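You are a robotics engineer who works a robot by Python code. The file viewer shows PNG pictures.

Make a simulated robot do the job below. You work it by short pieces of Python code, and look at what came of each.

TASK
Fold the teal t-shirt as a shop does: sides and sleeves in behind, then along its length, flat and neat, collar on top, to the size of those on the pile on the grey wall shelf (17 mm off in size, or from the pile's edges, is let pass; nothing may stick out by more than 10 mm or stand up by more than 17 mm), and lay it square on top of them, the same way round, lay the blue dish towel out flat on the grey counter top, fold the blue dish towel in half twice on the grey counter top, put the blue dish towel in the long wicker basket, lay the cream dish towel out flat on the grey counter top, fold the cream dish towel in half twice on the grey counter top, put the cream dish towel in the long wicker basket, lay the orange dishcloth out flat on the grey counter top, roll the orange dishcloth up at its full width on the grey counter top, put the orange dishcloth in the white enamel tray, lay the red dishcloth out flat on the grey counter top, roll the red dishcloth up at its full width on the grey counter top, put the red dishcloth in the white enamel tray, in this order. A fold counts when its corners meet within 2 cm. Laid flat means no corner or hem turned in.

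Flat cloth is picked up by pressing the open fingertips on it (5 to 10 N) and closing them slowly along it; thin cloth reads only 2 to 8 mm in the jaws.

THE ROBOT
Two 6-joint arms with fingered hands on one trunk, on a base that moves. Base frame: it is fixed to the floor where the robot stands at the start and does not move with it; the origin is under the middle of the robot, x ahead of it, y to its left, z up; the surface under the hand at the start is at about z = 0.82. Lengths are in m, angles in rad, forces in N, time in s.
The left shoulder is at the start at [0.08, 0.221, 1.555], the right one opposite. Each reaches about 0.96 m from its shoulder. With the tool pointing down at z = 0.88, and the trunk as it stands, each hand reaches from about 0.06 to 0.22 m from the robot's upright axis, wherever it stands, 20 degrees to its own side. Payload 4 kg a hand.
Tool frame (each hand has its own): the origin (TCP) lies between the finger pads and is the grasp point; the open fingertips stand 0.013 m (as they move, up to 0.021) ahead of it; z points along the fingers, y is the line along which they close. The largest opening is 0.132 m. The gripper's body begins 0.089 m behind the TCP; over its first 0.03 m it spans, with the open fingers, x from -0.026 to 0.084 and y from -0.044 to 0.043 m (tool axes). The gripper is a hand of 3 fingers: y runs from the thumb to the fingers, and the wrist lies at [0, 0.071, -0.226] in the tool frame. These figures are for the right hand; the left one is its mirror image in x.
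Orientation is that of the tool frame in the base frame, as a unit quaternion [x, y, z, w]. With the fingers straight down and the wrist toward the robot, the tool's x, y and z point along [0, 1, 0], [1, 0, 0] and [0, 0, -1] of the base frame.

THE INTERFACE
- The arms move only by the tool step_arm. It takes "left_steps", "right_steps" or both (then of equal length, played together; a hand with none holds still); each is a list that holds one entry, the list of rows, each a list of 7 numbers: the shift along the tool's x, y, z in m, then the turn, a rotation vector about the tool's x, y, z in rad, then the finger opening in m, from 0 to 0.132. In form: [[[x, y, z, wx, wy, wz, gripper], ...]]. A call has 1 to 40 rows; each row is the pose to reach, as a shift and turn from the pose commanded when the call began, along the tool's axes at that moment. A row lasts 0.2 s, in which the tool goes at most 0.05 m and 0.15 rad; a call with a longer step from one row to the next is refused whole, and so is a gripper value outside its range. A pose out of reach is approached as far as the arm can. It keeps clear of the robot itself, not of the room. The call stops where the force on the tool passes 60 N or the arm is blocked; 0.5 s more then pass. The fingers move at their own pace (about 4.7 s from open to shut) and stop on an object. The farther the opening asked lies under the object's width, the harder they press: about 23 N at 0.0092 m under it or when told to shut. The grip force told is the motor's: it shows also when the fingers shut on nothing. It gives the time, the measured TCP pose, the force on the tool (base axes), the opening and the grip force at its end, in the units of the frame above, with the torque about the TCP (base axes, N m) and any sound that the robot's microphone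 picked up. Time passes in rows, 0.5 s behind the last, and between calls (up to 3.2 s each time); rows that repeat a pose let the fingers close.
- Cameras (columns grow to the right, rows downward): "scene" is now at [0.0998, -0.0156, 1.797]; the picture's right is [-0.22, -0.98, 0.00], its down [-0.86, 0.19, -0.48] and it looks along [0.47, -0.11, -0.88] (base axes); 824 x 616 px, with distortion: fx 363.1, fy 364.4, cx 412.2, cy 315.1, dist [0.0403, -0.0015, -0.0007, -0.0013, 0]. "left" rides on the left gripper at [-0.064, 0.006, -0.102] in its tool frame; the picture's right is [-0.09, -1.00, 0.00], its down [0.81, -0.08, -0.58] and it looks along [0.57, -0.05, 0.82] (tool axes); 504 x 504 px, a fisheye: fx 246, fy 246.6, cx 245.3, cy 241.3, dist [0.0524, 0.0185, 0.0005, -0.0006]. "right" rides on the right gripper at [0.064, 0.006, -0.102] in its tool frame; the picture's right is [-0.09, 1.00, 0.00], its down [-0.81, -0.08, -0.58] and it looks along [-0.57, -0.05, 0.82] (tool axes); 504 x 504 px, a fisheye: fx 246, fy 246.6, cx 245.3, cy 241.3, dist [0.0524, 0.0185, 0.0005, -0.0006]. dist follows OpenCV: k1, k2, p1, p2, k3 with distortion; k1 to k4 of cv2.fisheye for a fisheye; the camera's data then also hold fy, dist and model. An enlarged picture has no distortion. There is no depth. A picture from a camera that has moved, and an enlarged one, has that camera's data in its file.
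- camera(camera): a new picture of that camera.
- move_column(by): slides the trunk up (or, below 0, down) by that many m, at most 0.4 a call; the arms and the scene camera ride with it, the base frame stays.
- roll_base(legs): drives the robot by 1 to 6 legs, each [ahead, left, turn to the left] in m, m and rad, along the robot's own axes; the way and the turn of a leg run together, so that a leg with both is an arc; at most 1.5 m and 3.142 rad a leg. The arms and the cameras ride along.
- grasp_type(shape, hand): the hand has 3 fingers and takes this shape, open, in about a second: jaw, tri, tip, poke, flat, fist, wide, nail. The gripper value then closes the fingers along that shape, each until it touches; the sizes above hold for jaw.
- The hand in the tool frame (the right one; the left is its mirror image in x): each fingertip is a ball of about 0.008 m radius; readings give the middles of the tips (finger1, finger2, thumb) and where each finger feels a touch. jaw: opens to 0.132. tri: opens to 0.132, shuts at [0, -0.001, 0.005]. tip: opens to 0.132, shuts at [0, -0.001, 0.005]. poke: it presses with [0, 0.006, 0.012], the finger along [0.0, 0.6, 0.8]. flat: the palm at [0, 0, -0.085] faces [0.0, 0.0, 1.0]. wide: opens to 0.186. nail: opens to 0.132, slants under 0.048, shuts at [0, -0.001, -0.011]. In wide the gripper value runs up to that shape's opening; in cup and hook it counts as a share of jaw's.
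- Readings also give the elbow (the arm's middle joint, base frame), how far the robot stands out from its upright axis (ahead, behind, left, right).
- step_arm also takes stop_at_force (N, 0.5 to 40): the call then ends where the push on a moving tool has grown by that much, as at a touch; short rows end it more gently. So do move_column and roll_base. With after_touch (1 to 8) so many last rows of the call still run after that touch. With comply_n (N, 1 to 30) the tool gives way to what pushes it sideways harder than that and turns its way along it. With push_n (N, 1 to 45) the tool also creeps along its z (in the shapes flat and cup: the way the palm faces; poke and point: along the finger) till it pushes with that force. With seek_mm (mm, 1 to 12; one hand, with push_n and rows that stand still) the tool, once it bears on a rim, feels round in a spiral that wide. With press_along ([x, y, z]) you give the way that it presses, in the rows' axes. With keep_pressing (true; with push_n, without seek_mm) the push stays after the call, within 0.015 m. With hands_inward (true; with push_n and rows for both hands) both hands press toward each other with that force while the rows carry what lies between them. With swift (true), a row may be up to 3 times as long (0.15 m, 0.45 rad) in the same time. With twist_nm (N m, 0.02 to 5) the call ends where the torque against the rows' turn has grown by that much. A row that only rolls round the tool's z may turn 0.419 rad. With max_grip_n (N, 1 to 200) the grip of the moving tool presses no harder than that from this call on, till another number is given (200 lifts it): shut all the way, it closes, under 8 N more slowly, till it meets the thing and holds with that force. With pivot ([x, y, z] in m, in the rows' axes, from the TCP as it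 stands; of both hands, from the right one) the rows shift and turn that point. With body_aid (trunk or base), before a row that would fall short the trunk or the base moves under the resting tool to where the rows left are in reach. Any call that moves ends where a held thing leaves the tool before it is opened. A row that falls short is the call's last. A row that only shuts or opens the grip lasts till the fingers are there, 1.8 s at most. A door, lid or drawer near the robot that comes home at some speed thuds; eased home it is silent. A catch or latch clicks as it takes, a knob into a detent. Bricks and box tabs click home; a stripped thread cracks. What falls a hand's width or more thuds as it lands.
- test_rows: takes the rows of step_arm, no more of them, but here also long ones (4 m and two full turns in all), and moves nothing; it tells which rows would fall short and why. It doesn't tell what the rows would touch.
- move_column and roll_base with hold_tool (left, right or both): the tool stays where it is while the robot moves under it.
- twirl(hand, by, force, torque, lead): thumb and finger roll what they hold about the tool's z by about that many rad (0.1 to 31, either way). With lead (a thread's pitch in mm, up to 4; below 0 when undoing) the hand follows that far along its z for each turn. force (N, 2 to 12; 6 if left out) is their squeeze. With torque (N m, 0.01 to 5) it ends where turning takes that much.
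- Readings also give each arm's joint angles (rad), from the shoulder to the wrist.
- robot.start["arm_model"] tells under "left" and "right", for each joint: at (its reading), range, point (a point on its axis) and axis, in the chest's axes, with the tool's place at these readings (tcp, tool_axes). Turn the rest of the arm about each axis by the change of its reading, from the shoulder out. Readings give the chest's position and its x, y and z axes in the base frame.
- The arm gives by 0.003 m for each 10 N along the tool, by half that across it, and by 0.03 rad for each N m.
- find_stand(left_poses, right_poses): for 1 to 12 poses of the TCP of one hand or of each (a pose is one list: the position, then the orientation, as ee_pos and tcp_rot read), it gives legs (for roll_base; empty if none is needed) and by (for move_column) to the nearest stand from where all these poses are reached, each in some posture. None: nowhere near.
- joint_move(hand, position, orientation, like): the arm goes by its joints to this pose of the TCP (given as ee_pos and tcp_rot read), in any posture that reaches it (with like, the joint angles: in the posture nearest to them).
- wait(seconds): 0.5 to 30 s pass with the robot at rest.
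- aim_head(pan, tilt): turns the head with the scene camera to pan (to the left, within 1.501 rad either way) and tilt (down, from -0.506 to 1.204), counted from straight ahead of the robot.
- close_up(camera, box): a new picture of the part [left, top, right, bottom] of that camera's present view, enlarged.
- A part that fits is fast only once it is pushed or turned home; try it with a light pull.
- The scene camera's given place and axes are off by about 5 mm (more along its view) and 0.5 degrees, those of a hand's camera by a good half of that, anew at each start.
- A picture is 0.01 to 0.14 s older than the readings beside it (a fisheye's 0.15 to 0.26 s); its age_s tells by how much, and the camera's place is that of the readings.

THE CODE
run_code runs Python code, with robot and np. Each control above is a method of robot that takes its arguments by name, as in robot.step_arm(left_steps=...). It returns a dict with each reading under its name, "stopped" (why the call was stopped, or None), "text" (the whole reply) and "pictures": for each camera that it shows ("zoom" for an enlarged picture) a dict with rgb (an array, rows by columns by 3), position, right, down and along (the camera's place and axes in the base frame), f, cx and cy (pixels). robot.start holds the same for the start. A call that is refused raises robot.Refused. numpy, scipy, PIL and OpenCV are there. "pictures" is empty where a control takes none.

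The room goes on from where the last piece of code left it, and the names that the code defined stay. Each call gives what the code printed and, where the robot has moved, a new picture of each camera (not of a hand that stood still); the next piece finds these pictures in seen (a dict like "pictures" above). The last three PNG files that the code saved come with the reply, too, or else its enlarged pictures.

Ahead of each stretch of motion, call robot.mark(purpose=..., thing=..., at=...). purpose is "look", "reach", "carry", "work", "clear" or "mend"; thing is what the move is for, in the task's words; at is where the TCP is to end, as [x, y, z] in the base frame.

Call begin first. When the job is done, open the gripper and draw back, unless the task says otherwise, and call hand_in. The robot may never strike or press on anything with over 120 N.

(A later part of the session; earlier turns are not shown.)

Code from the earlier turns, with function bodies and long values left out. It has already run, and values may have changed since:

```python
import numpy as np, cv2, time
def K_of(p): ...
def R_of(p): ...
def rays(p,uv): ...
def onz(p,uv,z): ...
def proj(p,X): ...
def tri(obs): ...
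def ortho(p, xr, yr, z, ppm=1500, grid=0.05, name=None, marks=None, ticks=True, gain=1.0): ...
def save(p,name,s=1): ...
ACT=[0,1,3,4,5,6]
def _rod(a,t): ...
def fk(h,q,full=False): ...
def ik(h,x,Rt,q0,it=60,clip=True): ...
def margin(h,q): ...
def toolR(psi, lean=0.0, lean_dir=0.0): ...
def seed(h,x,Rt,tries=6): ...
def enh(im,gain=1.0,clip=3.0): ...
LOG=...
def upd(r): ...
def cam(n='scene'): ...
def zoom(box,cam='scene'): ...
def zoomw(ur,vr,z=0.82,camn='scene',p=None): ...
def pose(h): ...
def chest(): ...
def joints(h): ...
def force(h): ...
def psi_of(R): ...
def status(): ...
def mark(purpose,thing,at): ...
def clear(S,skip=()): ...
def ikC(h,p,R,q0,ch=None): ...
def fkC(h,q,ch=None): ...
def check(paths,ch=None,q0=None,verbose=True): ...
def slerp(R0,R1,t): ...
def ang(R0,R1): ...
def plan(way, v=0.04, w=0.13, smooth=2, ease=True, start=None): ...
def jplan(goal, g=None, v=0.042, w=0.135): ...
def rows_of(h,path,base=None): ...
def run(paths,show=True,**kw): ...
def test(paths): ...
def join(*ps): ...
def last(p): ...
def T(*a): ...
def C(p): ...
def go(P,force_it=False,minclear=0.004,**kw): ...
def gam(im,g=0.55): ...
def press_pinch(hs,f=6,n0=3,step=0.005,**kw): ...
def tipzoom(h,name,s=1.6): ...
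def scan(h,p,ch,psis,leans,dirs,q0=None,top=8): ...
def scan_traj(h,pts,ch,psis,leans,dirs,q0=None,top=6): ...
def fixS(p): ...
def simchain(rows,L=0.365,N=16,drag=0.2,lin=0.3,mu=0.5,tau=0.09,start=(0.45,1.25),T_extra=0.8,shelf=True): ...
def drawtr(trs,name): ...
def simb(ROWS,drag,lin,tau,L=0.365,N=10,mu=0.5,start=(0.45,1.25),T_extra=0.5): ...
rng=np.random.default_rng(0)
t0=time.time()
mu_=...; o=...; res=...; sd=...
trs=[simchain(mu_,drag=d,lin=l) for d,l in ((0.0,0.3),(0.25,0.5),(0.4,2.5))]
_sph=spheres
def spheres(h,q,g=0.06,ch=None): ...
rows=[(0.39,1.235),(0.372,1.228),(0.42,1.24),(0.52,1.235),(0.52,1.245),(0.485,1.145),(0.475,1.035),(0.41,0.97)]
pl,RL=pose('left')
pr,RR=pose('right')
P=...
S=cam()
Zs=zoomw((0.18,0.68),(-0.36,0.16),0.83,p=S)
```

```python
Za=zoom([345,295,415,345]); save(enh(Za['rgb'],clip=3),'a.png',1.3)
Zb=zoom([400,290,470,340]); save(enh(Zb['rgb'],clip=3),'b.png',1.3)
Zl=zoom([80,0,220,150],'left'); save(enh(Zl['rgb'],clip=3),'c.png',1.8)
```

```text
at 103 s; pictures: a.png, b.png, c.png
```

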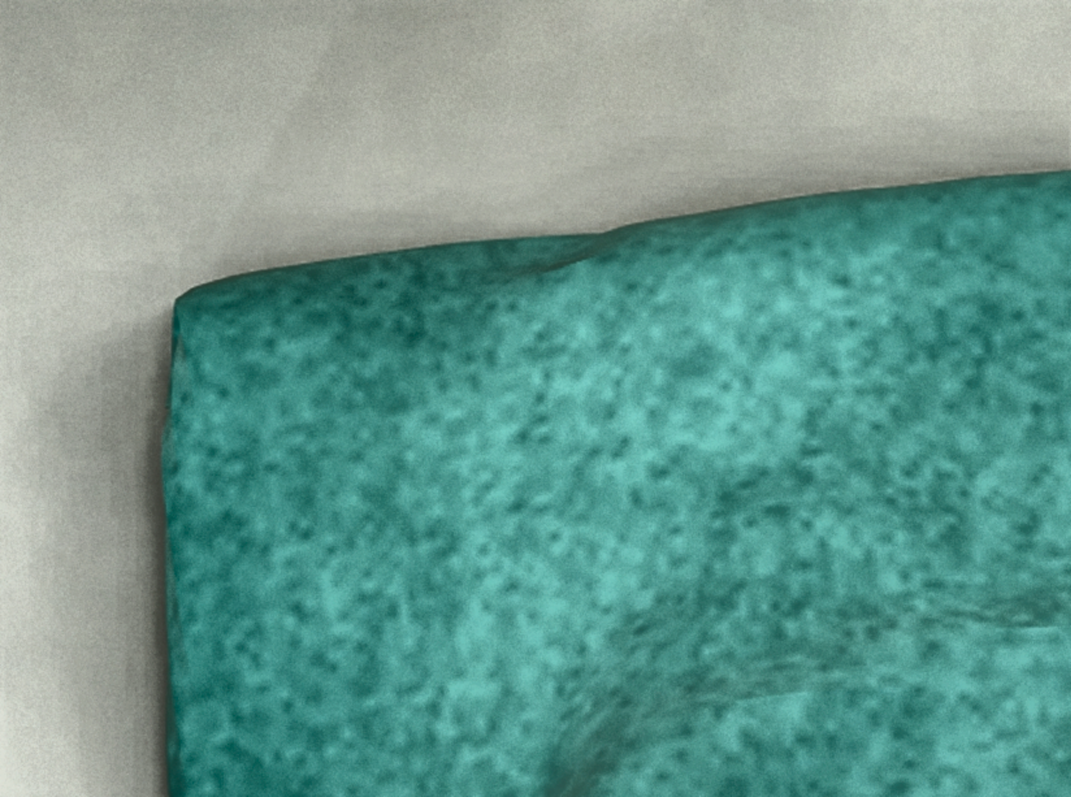

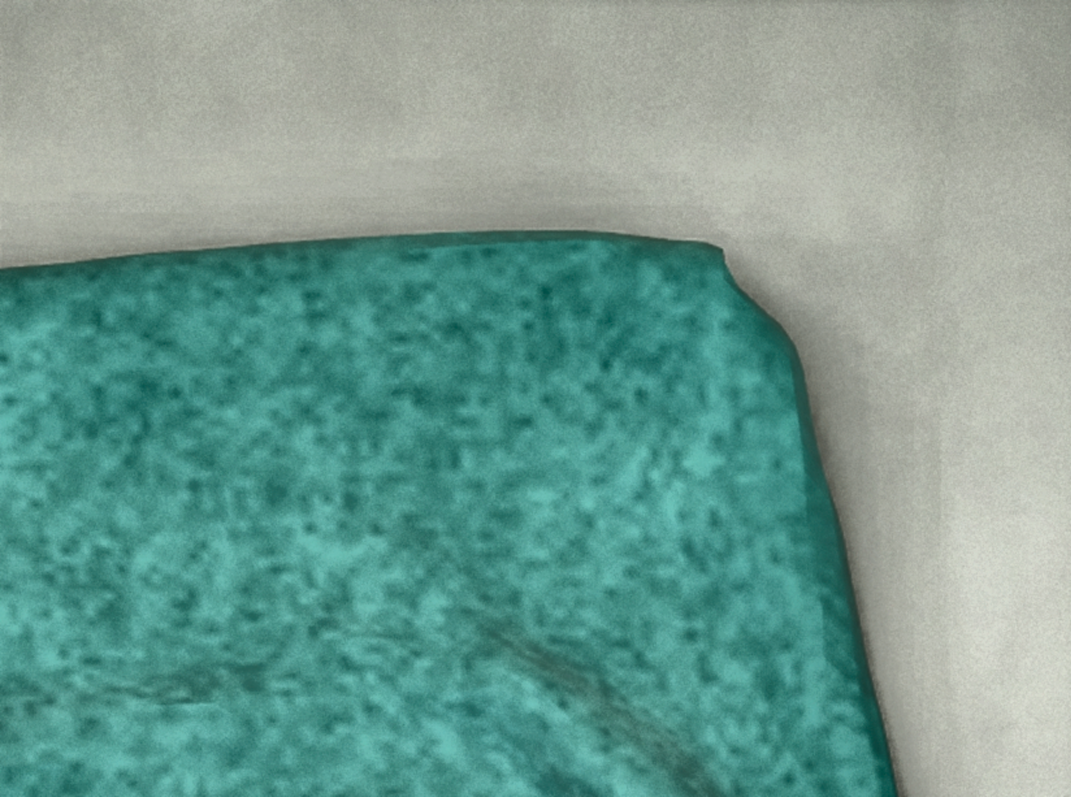

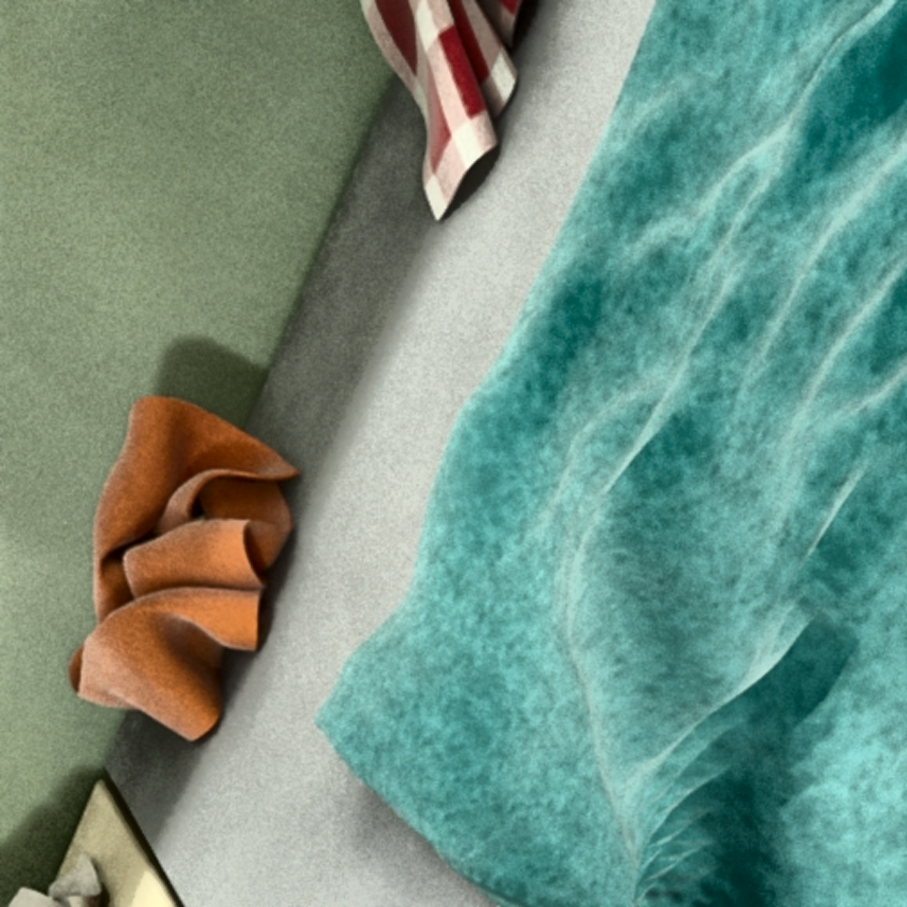

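```python
print([l for l in LOG[-1]['text'].split('\n') if not l.startswith(('left_','right_'))])
for RLt,RRt in ((toolR(40,30,-35),toolR(-125,22,70)),(toolR(50,35,-60),toolR(-120,30,80))):
    P=plan({'left':[([0.195,0.022,0.85],RLt,0)],'right':[([0.195,-0.223,0.85],RRt,0)]},v=0.02); check(P); test(P)
```

```text
['time: 97.7', "right hand out of reach, approached as far as the arm can: row 9 (row 9: the arm would meet the robot's body; short by 0.003 m and 0.0 rad)", "left joints allow a turn about the tool's z of: [4.189, -1.571]", "right joints allow a turn about the tool's z of: [0.873, 0.0]", 'trunk travel left (down, up): [-0.833, 0.007]', 'robot x, y, heading: [-0.0207, -0.0797, 0.206]', 'stands out: [0.35, 0.29, 0.3, 0.32]', 'chest position: [-0.0206, -0.0768, 1.5799]', 'chest axes: [[0.9786, 0.2058, -0.0001], [-0.2058, 0.9786, -0.0002], [0.0, 0.0002, 1.0]]', 'head pan, tilt: [0.0, 1.098]', 'stops so far: 2']
 chk left n 6 err 0.0001 [] jmargin 0.54 dq 0.09 clear 0.028 tknuckle/counter@0 q [-0.03 -0.61  1.68  0.76 -1.28  0.34]
 chk right n 6 err 0.0001 [] jmargin 0.64 dq 0.09 clear 0.026 fknuckle/counter@0 q [ 0.41 -0.51  1.57  1.14 -1.31  1.24]
 arms apart 0.181 tknuckle/tknuckle@5
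right hand would fall short: row 1, 2, 3, 4, 5, 6 (row 1: the arm would meet the robot's body; short by 0.004 m and 0.017 rad; the last pose is in reach with the trunk moved by -0.8 m; with body_aid the robot looks for a place from which the rows are in reach)
left fingertips at the last pose, as now bent (base frame): [[0.193, 0.077, 0.853], [0.176, 0.088, 0.842], [0.177, 0.073, 0.849]]
right fingertips at the last pose, as now bent (base frame): [[0.261, -0.164, 0.844], [0.238, -0.158, 0.846], [0.253, -0.152, 0.852]]
 chk left n 8 err 0.0000 [] jmargin 0.31 dq 0.14 clear 0.025 fknuckle/counter@7 q [ 0.39 -0.49  1.51  0.84 -1.7   0.15]
 chk right n 8 err 0.0000 [] jmargin 0.45 dq 0.09 clear 0.025 fknuckle/counter@1 q [ 0.54 -0.41  1.44  1.14 -1.56  1.17]
 arms apart 0.184 tknuckle/tknuckle@7
left hand would fall short: row 7, 8 (row 7: the arm would meet the robot's body; short by 0.01 m and 0.122 rad; no clear posture reaches the last pose from here; it does with the base 0.1 m ahead and 0.0 to the left; it does with the tool turned by [-0.209, 0.07, -0.14] rad about the base axes; with body_aid the robot looks for a place from which the rows are in reach)
right hand would fall short: row 1, 2, 3, 4, 5, 6, 7, 8 (row 1: the arm would meet the robot's body; short by 0.003 m and 0.017 rad; another posture of the arm reaches the last pose; with body_aid the robot looks for a place from which the rows are in reach)
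left fingertips at the last pose, as now bent (base frame): [[0.194, 0.079, 0.852], [0.174, 0.085, 0.839], [0.178, 0.073, 0.85]]
right fingertips at the last pose, as now bent (base frame): [[0.262, -0.162, 0.843], [0.238, -0.158, 0.846], [0.253, -0.152, 0.852]]
at 107 s; pictures: scene
```

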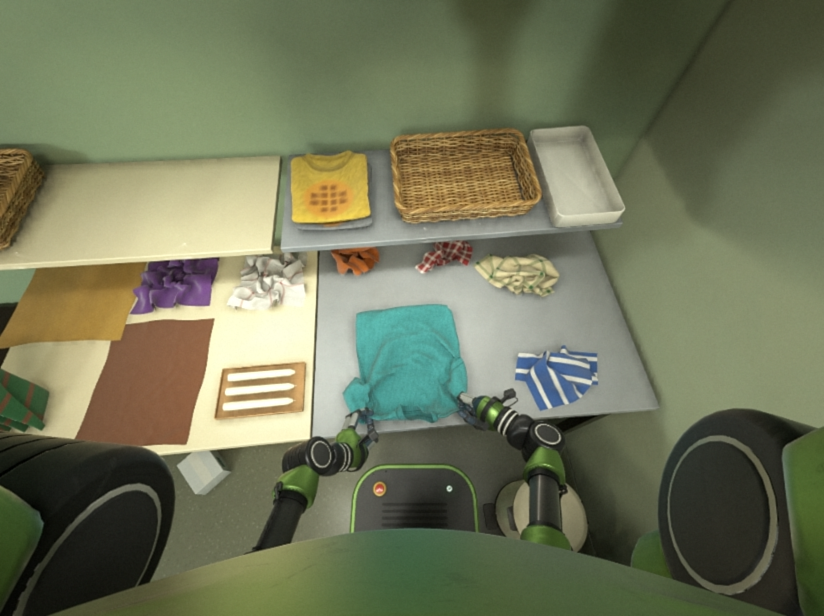

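```python
P=plan({'left':[([0.25,0.022,0.858],toolR(30,42,-24),0),([0.20,0.022,0.85],toolR(36,32,-30),0)],
        'right':[([0.25,-0.222,0.858],toolR(-138,18,40),0),([0.20,-0.223,0.85],toolR(-135,5,20),0)]},v=0.018,w=0.1); check(P)
r=robot.test_rows(**{h+'_steps':[rows_of(h,Q)] for h,Q in P.items()}); print(r['text'][:300])
if 'every row is in reach' in r['text']:
    mark('work','teal t-shirt',[0.20,-0.223,0.85]); go(P)
    S=cam(); Zs=zoomw((0.15,0.65),(-0.36,0.16),0.83,p=S)
    ortho(Zs,(0.15,0.65),(-0.38,0.18),0.825,1800,name='b.png')
```

```text
chk left n 8 err 0.0000 [] jmargin 0.54 dq 0.05 clear 0.026 tknuckle/counter@0 q [-0.12 -0.62  1.69  0.72 -1.19  0.34]
 chk right n 8 err 0.0001 [] jmargin 0.56 dq 0.15 clear 0.027 fknuckle/counter@0 q [-0.21 -0.59  1.73  0.79 -0.62  1.93]
 arms apart 0.163 cam/palm@7
every row is in reach
left fingertips at the last pose, as now bent (base frame): [[0.198, 0.078, 0.854], [0.181, 0.091, 0.842], [0.182, 0.075, 0.848]]
right fingertips at the last pose, as now bent (base frame): [[0.264, -0.165, 0.847], [0.243, -0.155, 0.846], [0.259, -0.15, 0.85]]
 chk left n 8 err 0.0000 [] jmargin 0.54 dq 0.05 clear 0.026 tknuckle/counter@0 q [-0.12 -0.62  1.69  0.72 -1.19  0.34]
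 chk right n 8 err 0.0001 [] jmargin 0.56 dq 0.15 clear 0.027 fknuckle/counter@0 q [-0.21 -0.59  1.73  0.79 -0.62  1.93]
 arms apart 0.163 cam/palm@7
left [0.1993 0.0217 0.85  ] psi 39 z [ 0.46 -0.26 -0.85] F [ 0.4 -0.7 -0.3] w 0.0038 g 22.5 q [-0.13 -0.62  1.7   0.72 -1.19  0.35]
right [ 0.2005 -0.2231  0.8503] psi -135 z [ 0.08  0.03 -1.  ] F [0.3 0.7 0.6] w 0.0083 g 23.2 q [-0.23 -0.59  1.73  0.78 -0.61  1.95]
chest [-0.0423 -0.0677  1.5799] hd -5.1 t 112.4 stopped None
at 113 s; pictures: scene, right, left, b.png
```

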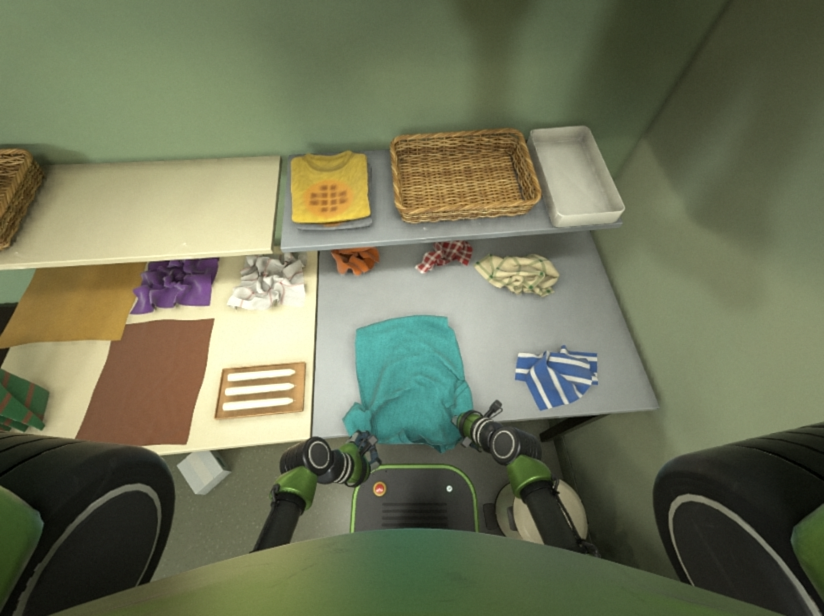

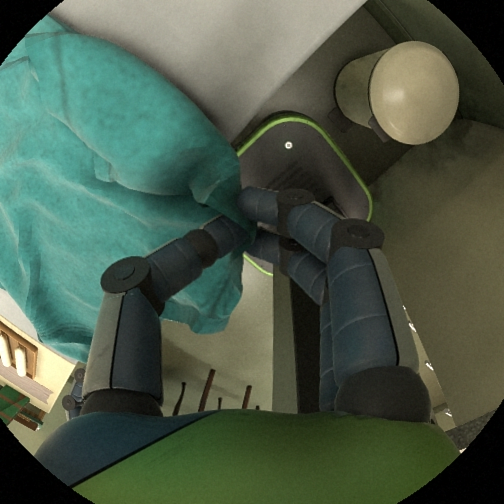

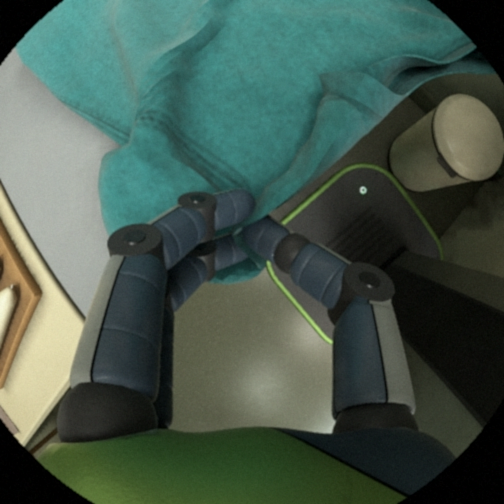

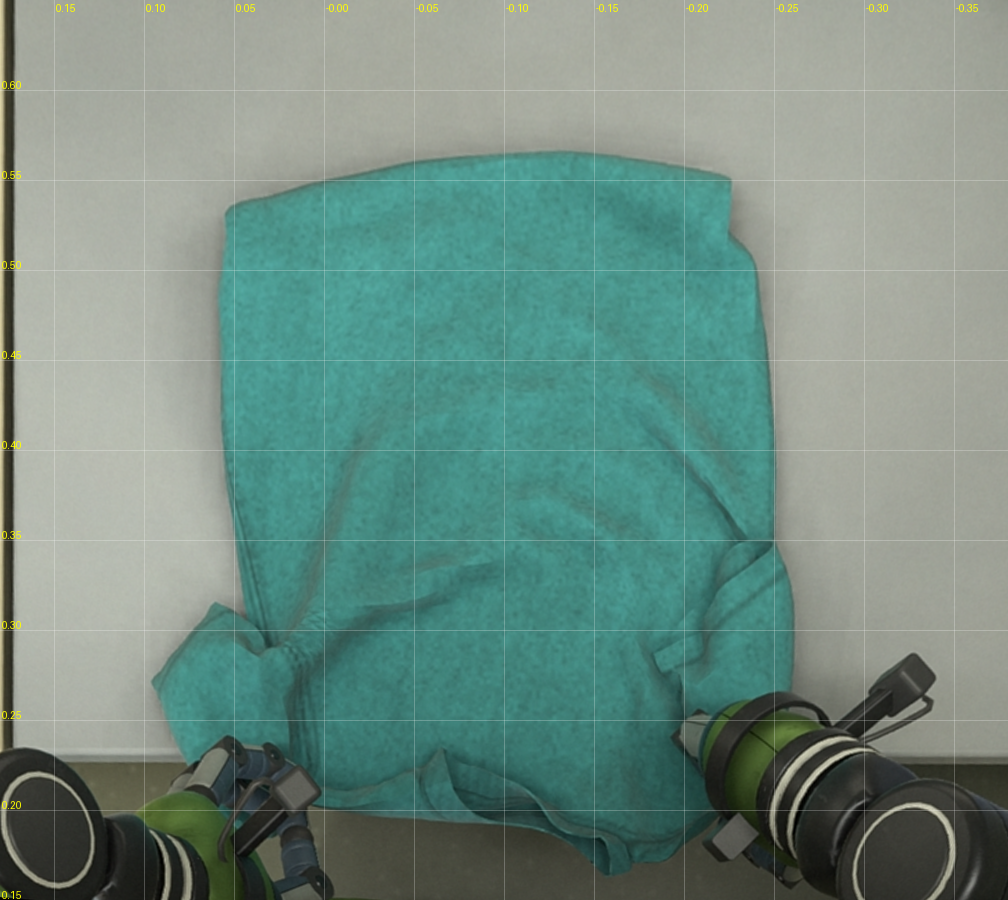

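```python
rows0=[(0.39,1.235),(0.372,1.228),(0.42,1.24),(0.52,1.235),(0.52,1.245),(0.485,1.145),(0.475,1.035),(0.41,0.97)]
for L in (0.40,0.42):
  for d,l,tau in ((0.0,0.3,0.09),(0.25,0.5,0.07),(0.25,0.5,0.12),(0.4,1.0,0.09),(0.1,2,0.09)):
    x=simchain(rows0,L=L,N=20,drag=d,lin=l,tau=tau)[-1][1]; print(L,d,l,tau,'tip %.3f far %.3f'%(x[-1,0],x[:,0].max()))
c,Rc=chest()
for RLt in (toolR(40,65,-30),toolR(50,68,-50),toolR(60,70,-60)):
    for u in (0.34,0.38,0.42,0.53):
        q,e=ikC('left',[u,0.025,1.30],RLt,np.array([0.23,-0.22,0,2.4,1.04,-1.78,0.62])); print(u,round(e,4),q[ACT].round(2),end=' | ')
    print()
for RRt in (toolR(-135,40,50),toolR(-120,50,70)):
    for u in (0.34,0.38,0.42,0.53):
        q,e=ikC('right',[u,-0.22,1.30],RRt,np.array([0.15,-0.08,0,2.29,1.11,-1.28,2.39])); print(u,round(e,4),q[ACT].round(2),end=' | ')
    print()
```

```text
0.4 0.0 0.3 0.09 tip 0.691 far 0.691
0.4 0.25 0.5 0.07 tip 0.590 far 0.630
0.4 0.25 0.5 0.12 tip 0.547 far 0.607
0.4 0.4 1.0 0.09 tip 0.530 far 0.590
0.4 0.1 2 0.09 tip 0.541 far 0.601
0.42 0.0 0.3 0.09 tip 0.610 far 0.652
0.42 0.25 0.5 0.07 tip 0.543 far 0.606
0.42 0.25 0.5 0.12 tip 0.508 far 0.592
0.42 0.4 1.0 0.09 tip 0.495 far 0.579
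0.42 0.1 2 0.09 tip 0.500 far 0.584
0.34 0.0835 [ 0.31 -0.48  2.57  1.1  -1.88  0.66] | 0.38 0.0372 [ 0.26 -0.33  2.57  1.1  -1.88  0.74] | 0.42 0.0 [ 0.23 -0.2   2.54  1.09 -1.87  0.77] | 0.53 0.0 [ 0.19  0.08  2.25  1.06 -1.83  0.77] | 
0.34 0.0021 [ 0.5  -0.33  2.49  1.64 -2.01  0.95] | 0.38 0.0001 [ 0.44 -0.22  2.4   1.62 -1.96  0.97] | 0.42 0.0001 [ 0.39 -0.11  2.31  1.59 -1.92  0.98] | 0.53 0.0 [ 0.31  0.15  2.    1.53 -1.86  0.94] | 
0.34 0.0 [ 0.52 -0.28  2.36  1.86 -1.98  1.2 ] | 0.38 0.0 [ 0.46 -0.18  2.27  1.84 -1.92  1.2 ] | 0.42 0.0 [ 0.41 -0.08  2.17  1.81 -1.89  1.2 ] | 0.53 0.0 [ 0.33  0.19  1.86  1.75 -1.83  1.13] | 
0.34 0.0291 [ 0.28 -0.26  2.57  1.17 -1.44  2.49] | 0.38 0.0 [ 0.22 -0.15  2.53  1.12 -1.41  2.52] | 0.42 0.0 [ 0.18 -0.05  2.43  1.09 -1.38  2.54] | 0.53 0.0 [ 0.1   0.21  2.11  1.04 -1.3   2.5 ] | 
0.34 0.0 [ 0.4  -0.15  2.4   1.58 -1.59  2.39] | 0.38 0.0 [ 0.34 -0.05  2.31  1.54 -1.55  2.39] | 0.42 0.0 [ 0.29  0.04  2.2   1.51 -1.51  2.38] | 0.53 0.0 [ 0.2   0.29  1.87  1.47 -1.43  2.31] |
at 113 s; pictures: none, as the robot has not moved
```

```python
rng=np.random.default_rng(1)
st0=(0.50,1.30)
mu_=np.array([(0.43,1.29),(0.375,1.29),(0.38,1.29),(0.45,1.29),(0.53,1.28),(0.53,1.29),(0.50,1.18),(0.49,1.06),(0.42,0.98)]); sd=np.full(mu_.shape,0.025)
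ENS=((0.08,0.3,0.09),(0.25,0.5,0.07),(0.25,0.5,0.10))
t0=time.time()
for gen in range(14):
    X=mu_+sd*rng.standard_normal((160,)+mu_.shape); X[0]=mu_
    X[...,1]=np.clip(X[...,1],0.9,1.305); X[...,0]=np.clip(X[...,0],0.37,np.where(X[...,1]>1.21,0.535,np.where(X[...,1]>1.02,0.505,0.54))); X[:,-1]=(0.43,0.98)
    st=np.linalg.norm(np.diff(np.concatenate([np.tile(st0,(160,1,1)),X],1),axis=1),axis=2).max(1)
    res=np.array([simb(X,*a,L=0.415,N=12,start=st0) for a in ENS])
    sc=np.minimum(res,0.69).mean(0)+0.5*res.min(0)-5*np.maximum(0,st-0.14); o=np.argsort(-sc)[:20]; mu_=X[o].mean(0); sd=0.7*X[o].std(0)+0.3*sd
print(mu_.round(3).tolist(),res[:,o[0]],time.time()-t0)
trs=[simchain(mu_,L=0.415,N=20,drag=d,lin=l,tau=tau,start=st0) for d,l,tau in ENS]
drawtr(trs,'a.png'); print([ (tr[-1][1][-1,0].round(3),tr[-1][1][:,0].max().round(3)) for tr in trs])
```

```text
[[0.443, 1.283], [0.371, 1.216], [0.371, 1.302], [0.425, 1.267], [0.535, 1.212], [0.535, 1.304], [0.504, 1.182], [0.504, 1.044], [0.43, 0.98]] [0.7219 0.7129 0.6904] 25.87614107131958
[(np.float64(0.719), np.float64(0.719)), (np.float64(0.718), np.float64(0.718)), (np.float64(0.693), np.float64(0.693))]
at 113 s; pictures: a.png
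```

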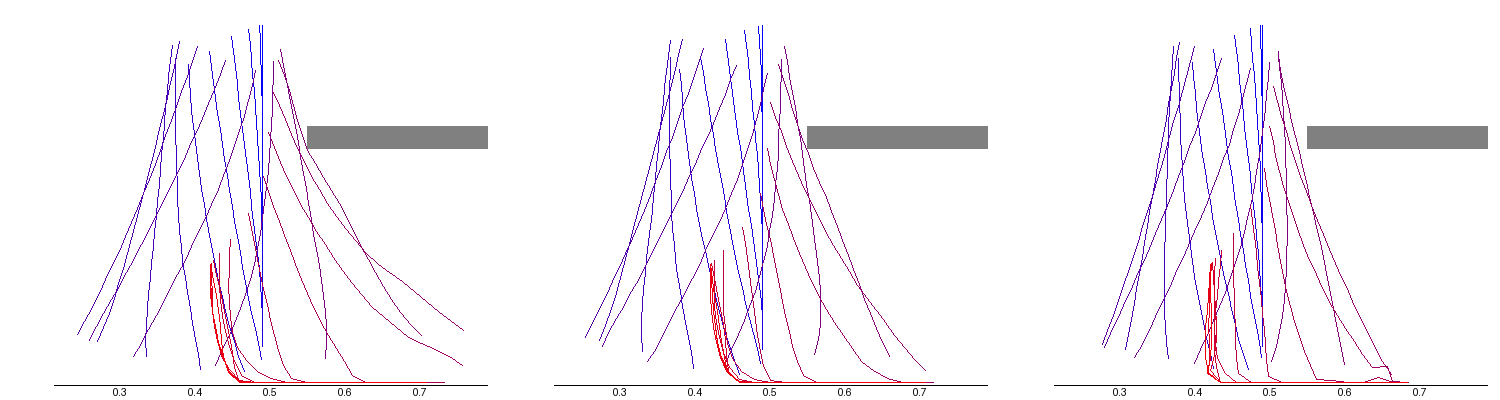

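```python
rows=[(0.44,1.29),(0.375,1.265),(0.375,1.295),(0.43,1.28),(0.535,1.25),(0.535,1.30),(0.503,1.18),(0.50,1.045),(0.43,0.98)]
trs=[simchain(rows,L=0.415,N=20,drag=d,lin=l,tau=tau,start=st0) for d,l,tau in ENS]
print([ (tr[-1][1][-1,0].round(3),tr[-1][1][:,0].max().round(3)) for tr in trs])
RL=toolR(50,70,-48); RR=toolR(-128,45,58)
mark('mend','teal t-shirt',[0.50,-0.22,1.30])
P=plan({'left':[([0.30,0.022,0.95],toolR(36,42,-30),0),([0.50,0.023,1.30],RL,0)],'right':[([0.30,-0.222,0.95],toolR(-135,15,40),0),([0.50,-0.22,1.30],RR,0)]},v=0.045)
go(P)
r=upd(robot.wait(seconds=1.0))
S=cam(); Zs=zoomw((0.40,0.58),(-0.33,0.14),1.15,p=S); save(enh(Zs['rgb'],clip=2),'a.png',1.4)
Zr=zoom([200,40,420,260],'right'); save(enh(gam(Zr['rgb'],0.7),clip=2),'b.png',1.6)
```

```text
[(np.float64(0.713), np.float64(0.713)), (np.float64(0.703), np.float64(0.703)), (np.float64(0.678), np.float64(0.678))]
 chk left n 15 err 0.0000 [] jmargin 0.12 dq 0.10 clear 0.055 fknuckle/counter@0 q [ 0.32  0.06  2.11  1.53 -1.84  0.9 ]
 chk right n 15 err 0.0000 [] jmargin 0.40 dq 0.09 clear 0.059 tknuckle/counter@0 q [ 0.17  0.16  2.12  1.26 -1.36  2.4 ]
 arms apart 0.164 cam/palm@0
left [0.5009 0.0232 1.299 ] psi 45 z [ 0.63 -0.69 -0.35] F [-0.5 -2.  -0.8] w 0.0038 g 23.1 q [ 0.33  0.04  2.13  1.53 -1.84  0.91]
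right [ 0.5012 -0.2198  1.2987] psi -131 z [ 0.37  0.6  -0.71] F [1.4 0.3 1.1] w 0.0082 g 23.1 q [ 0.18  0.15  2.13  1.26 -1.36  2.41]
chest [-0.0391 -0.0678  1.5799] hd -5.1 t 117.6 stopped None
at 120 s; pictures: scene, right, left, a.png, b.png
```

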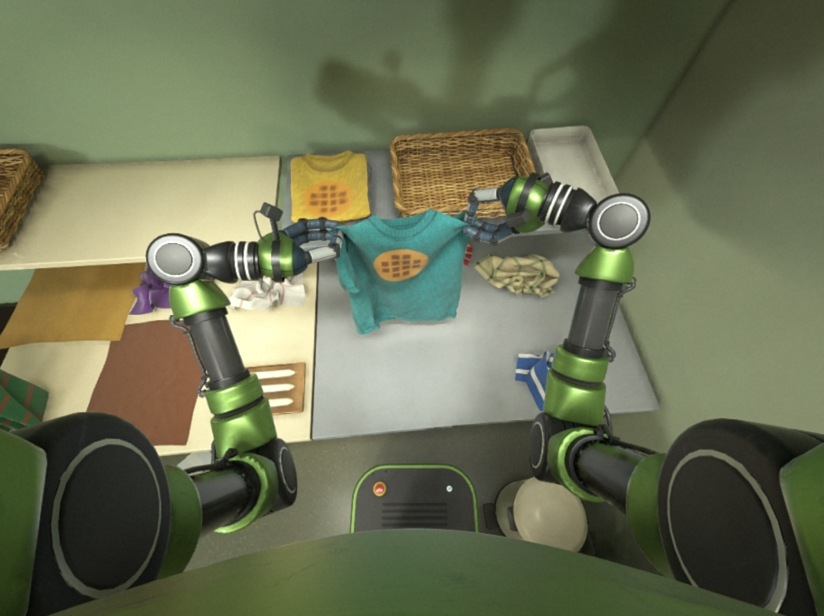

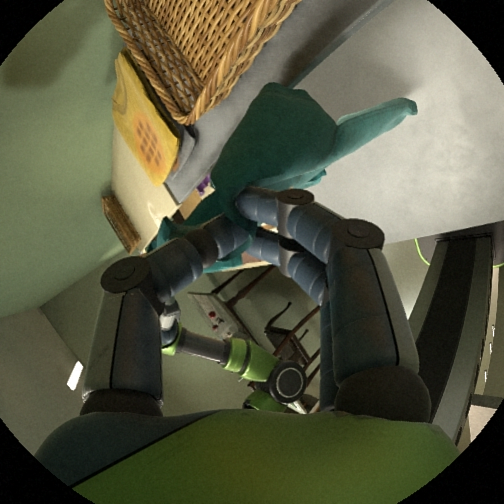

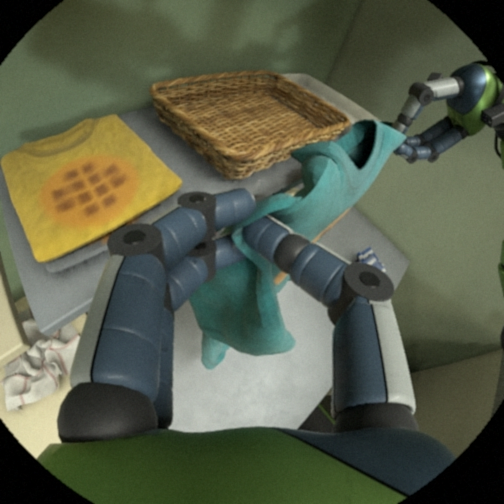

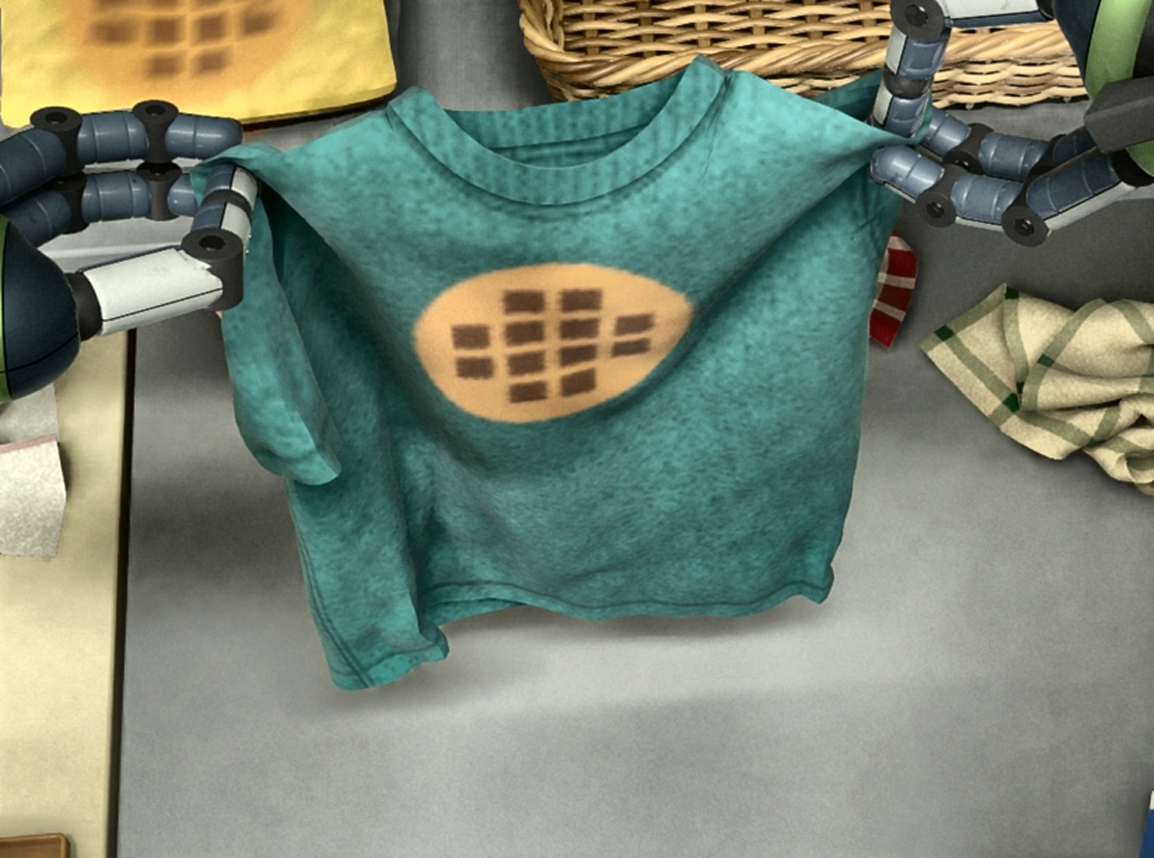

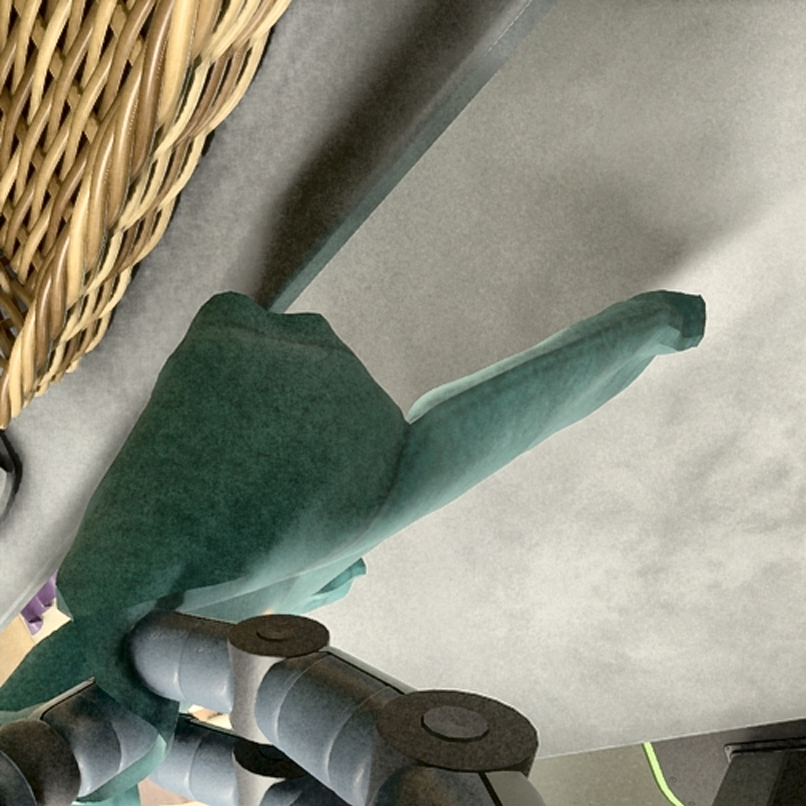

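```python
print(T((Zs,(822,603),1.4),(Zr,(703,340),1.6)))
pl,RL=pose('left'); pr,RR=pose('right')
RL2=toolR(28,58,-20); RR2=toolR(-138,34,45)
fs=[0,0,0,0,0.1,0.25,0.5,0.8,1.0]
P={'left':[(np.array([u,0.024,z]),slerp(RL,RL2,f),0) for (u,z),f in zip(rows,fs)],'right':[(np.array([u,-0.22,z]),slerp(RR,RR2,f),0) for (u,z),f in zip(rows,fs)]}
mark('work','teal t-shirt',[0.43,-0.22,0.98])
go(P,swift=True,minclear=0.015)
S=cam(); Zs=zoomw((0.3,0.78),(-0.38,0.18),0.83,p=S)
ortho(Zs,(0.3,0.8),(-0.4,0.2),0.825,1800,name='b.png')
```

```text
(array([ 0.495 , -0.2297,  0.936 ]), array([0.0027, 0.0027]))
 chk left n 9 err 0.0001 [] jmargin 0.07 dq 0.36 clear 0.037 fknuckle/shelf@6 q [ 0.02 -0.37  1.82  0.66 -1.2   0.13]
 chk right n 9 err 0.0000 [] jmargin 0.11 dq 0.33 clear 0.037 cam/shelf@7 q [ 0.1  -0.23  1.68  1.31 -0.93  1.66]
 arms apart 0.201 cam/tknuckle@8
left [0.4321 0.0236 0.9799] psi 44 z [ 0.8  -0.29 -0.53] F [-0.3 -0.9 -0.1] w 0.004 g 22.4 q [ 0.03 -0.37  1.82  0.67 -1.21  0.12]
right [ 0.431  -0.22    0.9803] psi -139 z [ 0.39  0.39 -0.83] F [0.6 0.6 0.8] w 0.0082 g 22.9 q [ 0.1  -0.24  1.69  1.31 -0.93  1.66]
chest [-0.0405 -0.0678  1.5799] hd -5.1 t 122.9 stopped None
at 123 s; pictures: scene, right, left, b.png
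```

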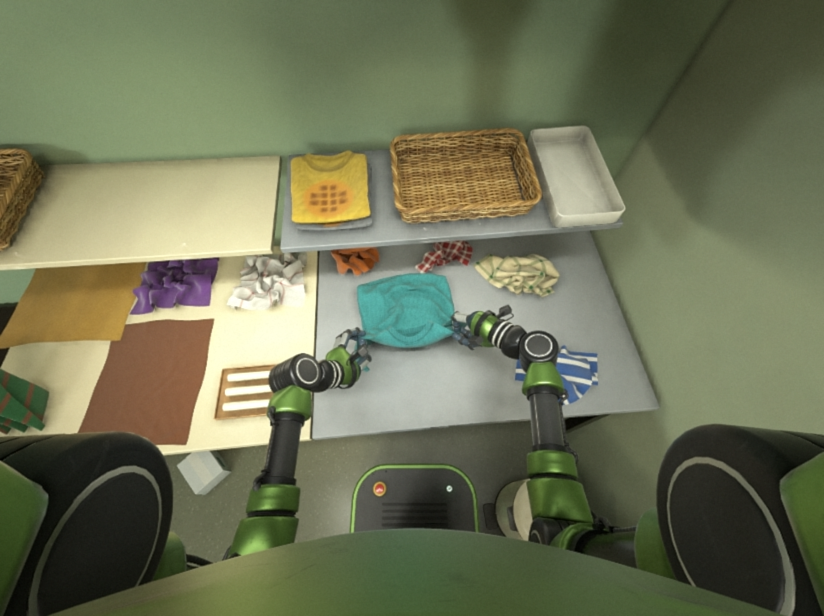

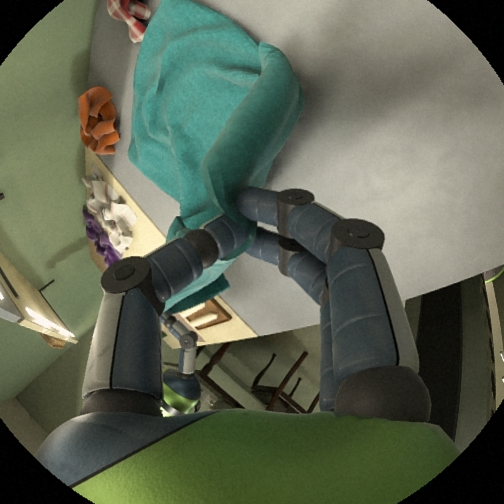

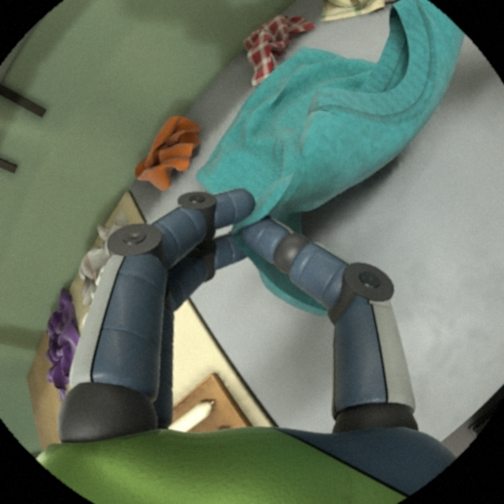

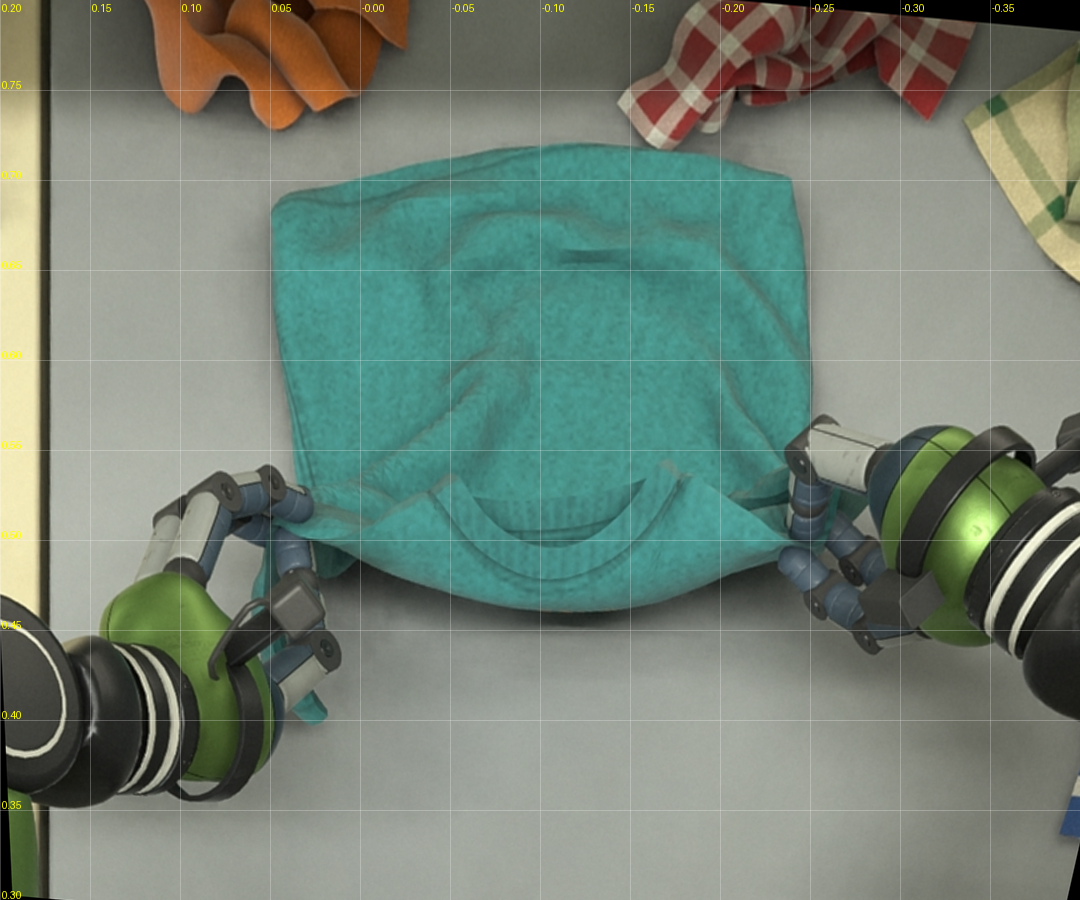

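```python
mark('work','teal t-shirt',[0.28,-0.222,0.85])
P=plan({'left':[([0.37,0.035,0.915],toolR(25,55,-18),0),([0.285,0.022,0.855],toolR(25,42,-20),0)],
        'right':[([0.37,-0.21,0.915],toolR(-140,30,40),0),([0.285,-0.223,0.855],toolR(-140,22,35),0)]},v=0.025)
go(P)
S=cam(); Zs=zoomw((0.2,0.74),(-0.36,0.16),0.83,p=S)
ortho(Zs,(0.2,0.75),(-0.38,0.18),0.825,1800,name='b.png')
Za=zoomw((0.6,0.72),(-0.1,0.07),0.83,p=S); save(enh(Za['rgb'],clip=3),'a.png',1.3)
Zb=zoomw((0.6,0.72),(-0.27,-0.1),0.83,p=S); save(enh(Zb['rgb'],clip=3),'c.png',1.3)
```

```text
chk left n 10 err 0.0001 [] jmargin 0.64 dq 0.05 clear 0.019 tknuckle/counter@9 q [-0.18 -0.51  1.65  0.57 -1.06  0.26]
 chk right n 10 err 0.0001 [] jmargin 0.68 dq 0.05 clear 0.029 fknuckle/counter@9 q [ 0.04 -0.47  1.56  1.36 -0.71  1.36]
 arms apart 0.173 cam/palm@9
left [0.2844 0.022  0.8548] psi 33 z [ 0.63 -0.23 -0.74] F [ 0.1 -0.3  0.2] w 0.004 g 23.0 q [-0.18 -0.52  1.65  0.56 -1.05  0.26]
right [ 0.2842 -0.2223  0.8552] psi -139 z [ 0.31  0.21 -0.93] F [0.3 0.4 0.5] w 0.0082 g 23.1 q [ 0.04 -0.48  1.57  1.38 -0.7   1.34]
chest [-0.0419 -0.0676  1.5799] hd -5.1 t 126.3 stopped None
at 127 s; pictures: scene, right, left, b.png, a.png, c.png
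```

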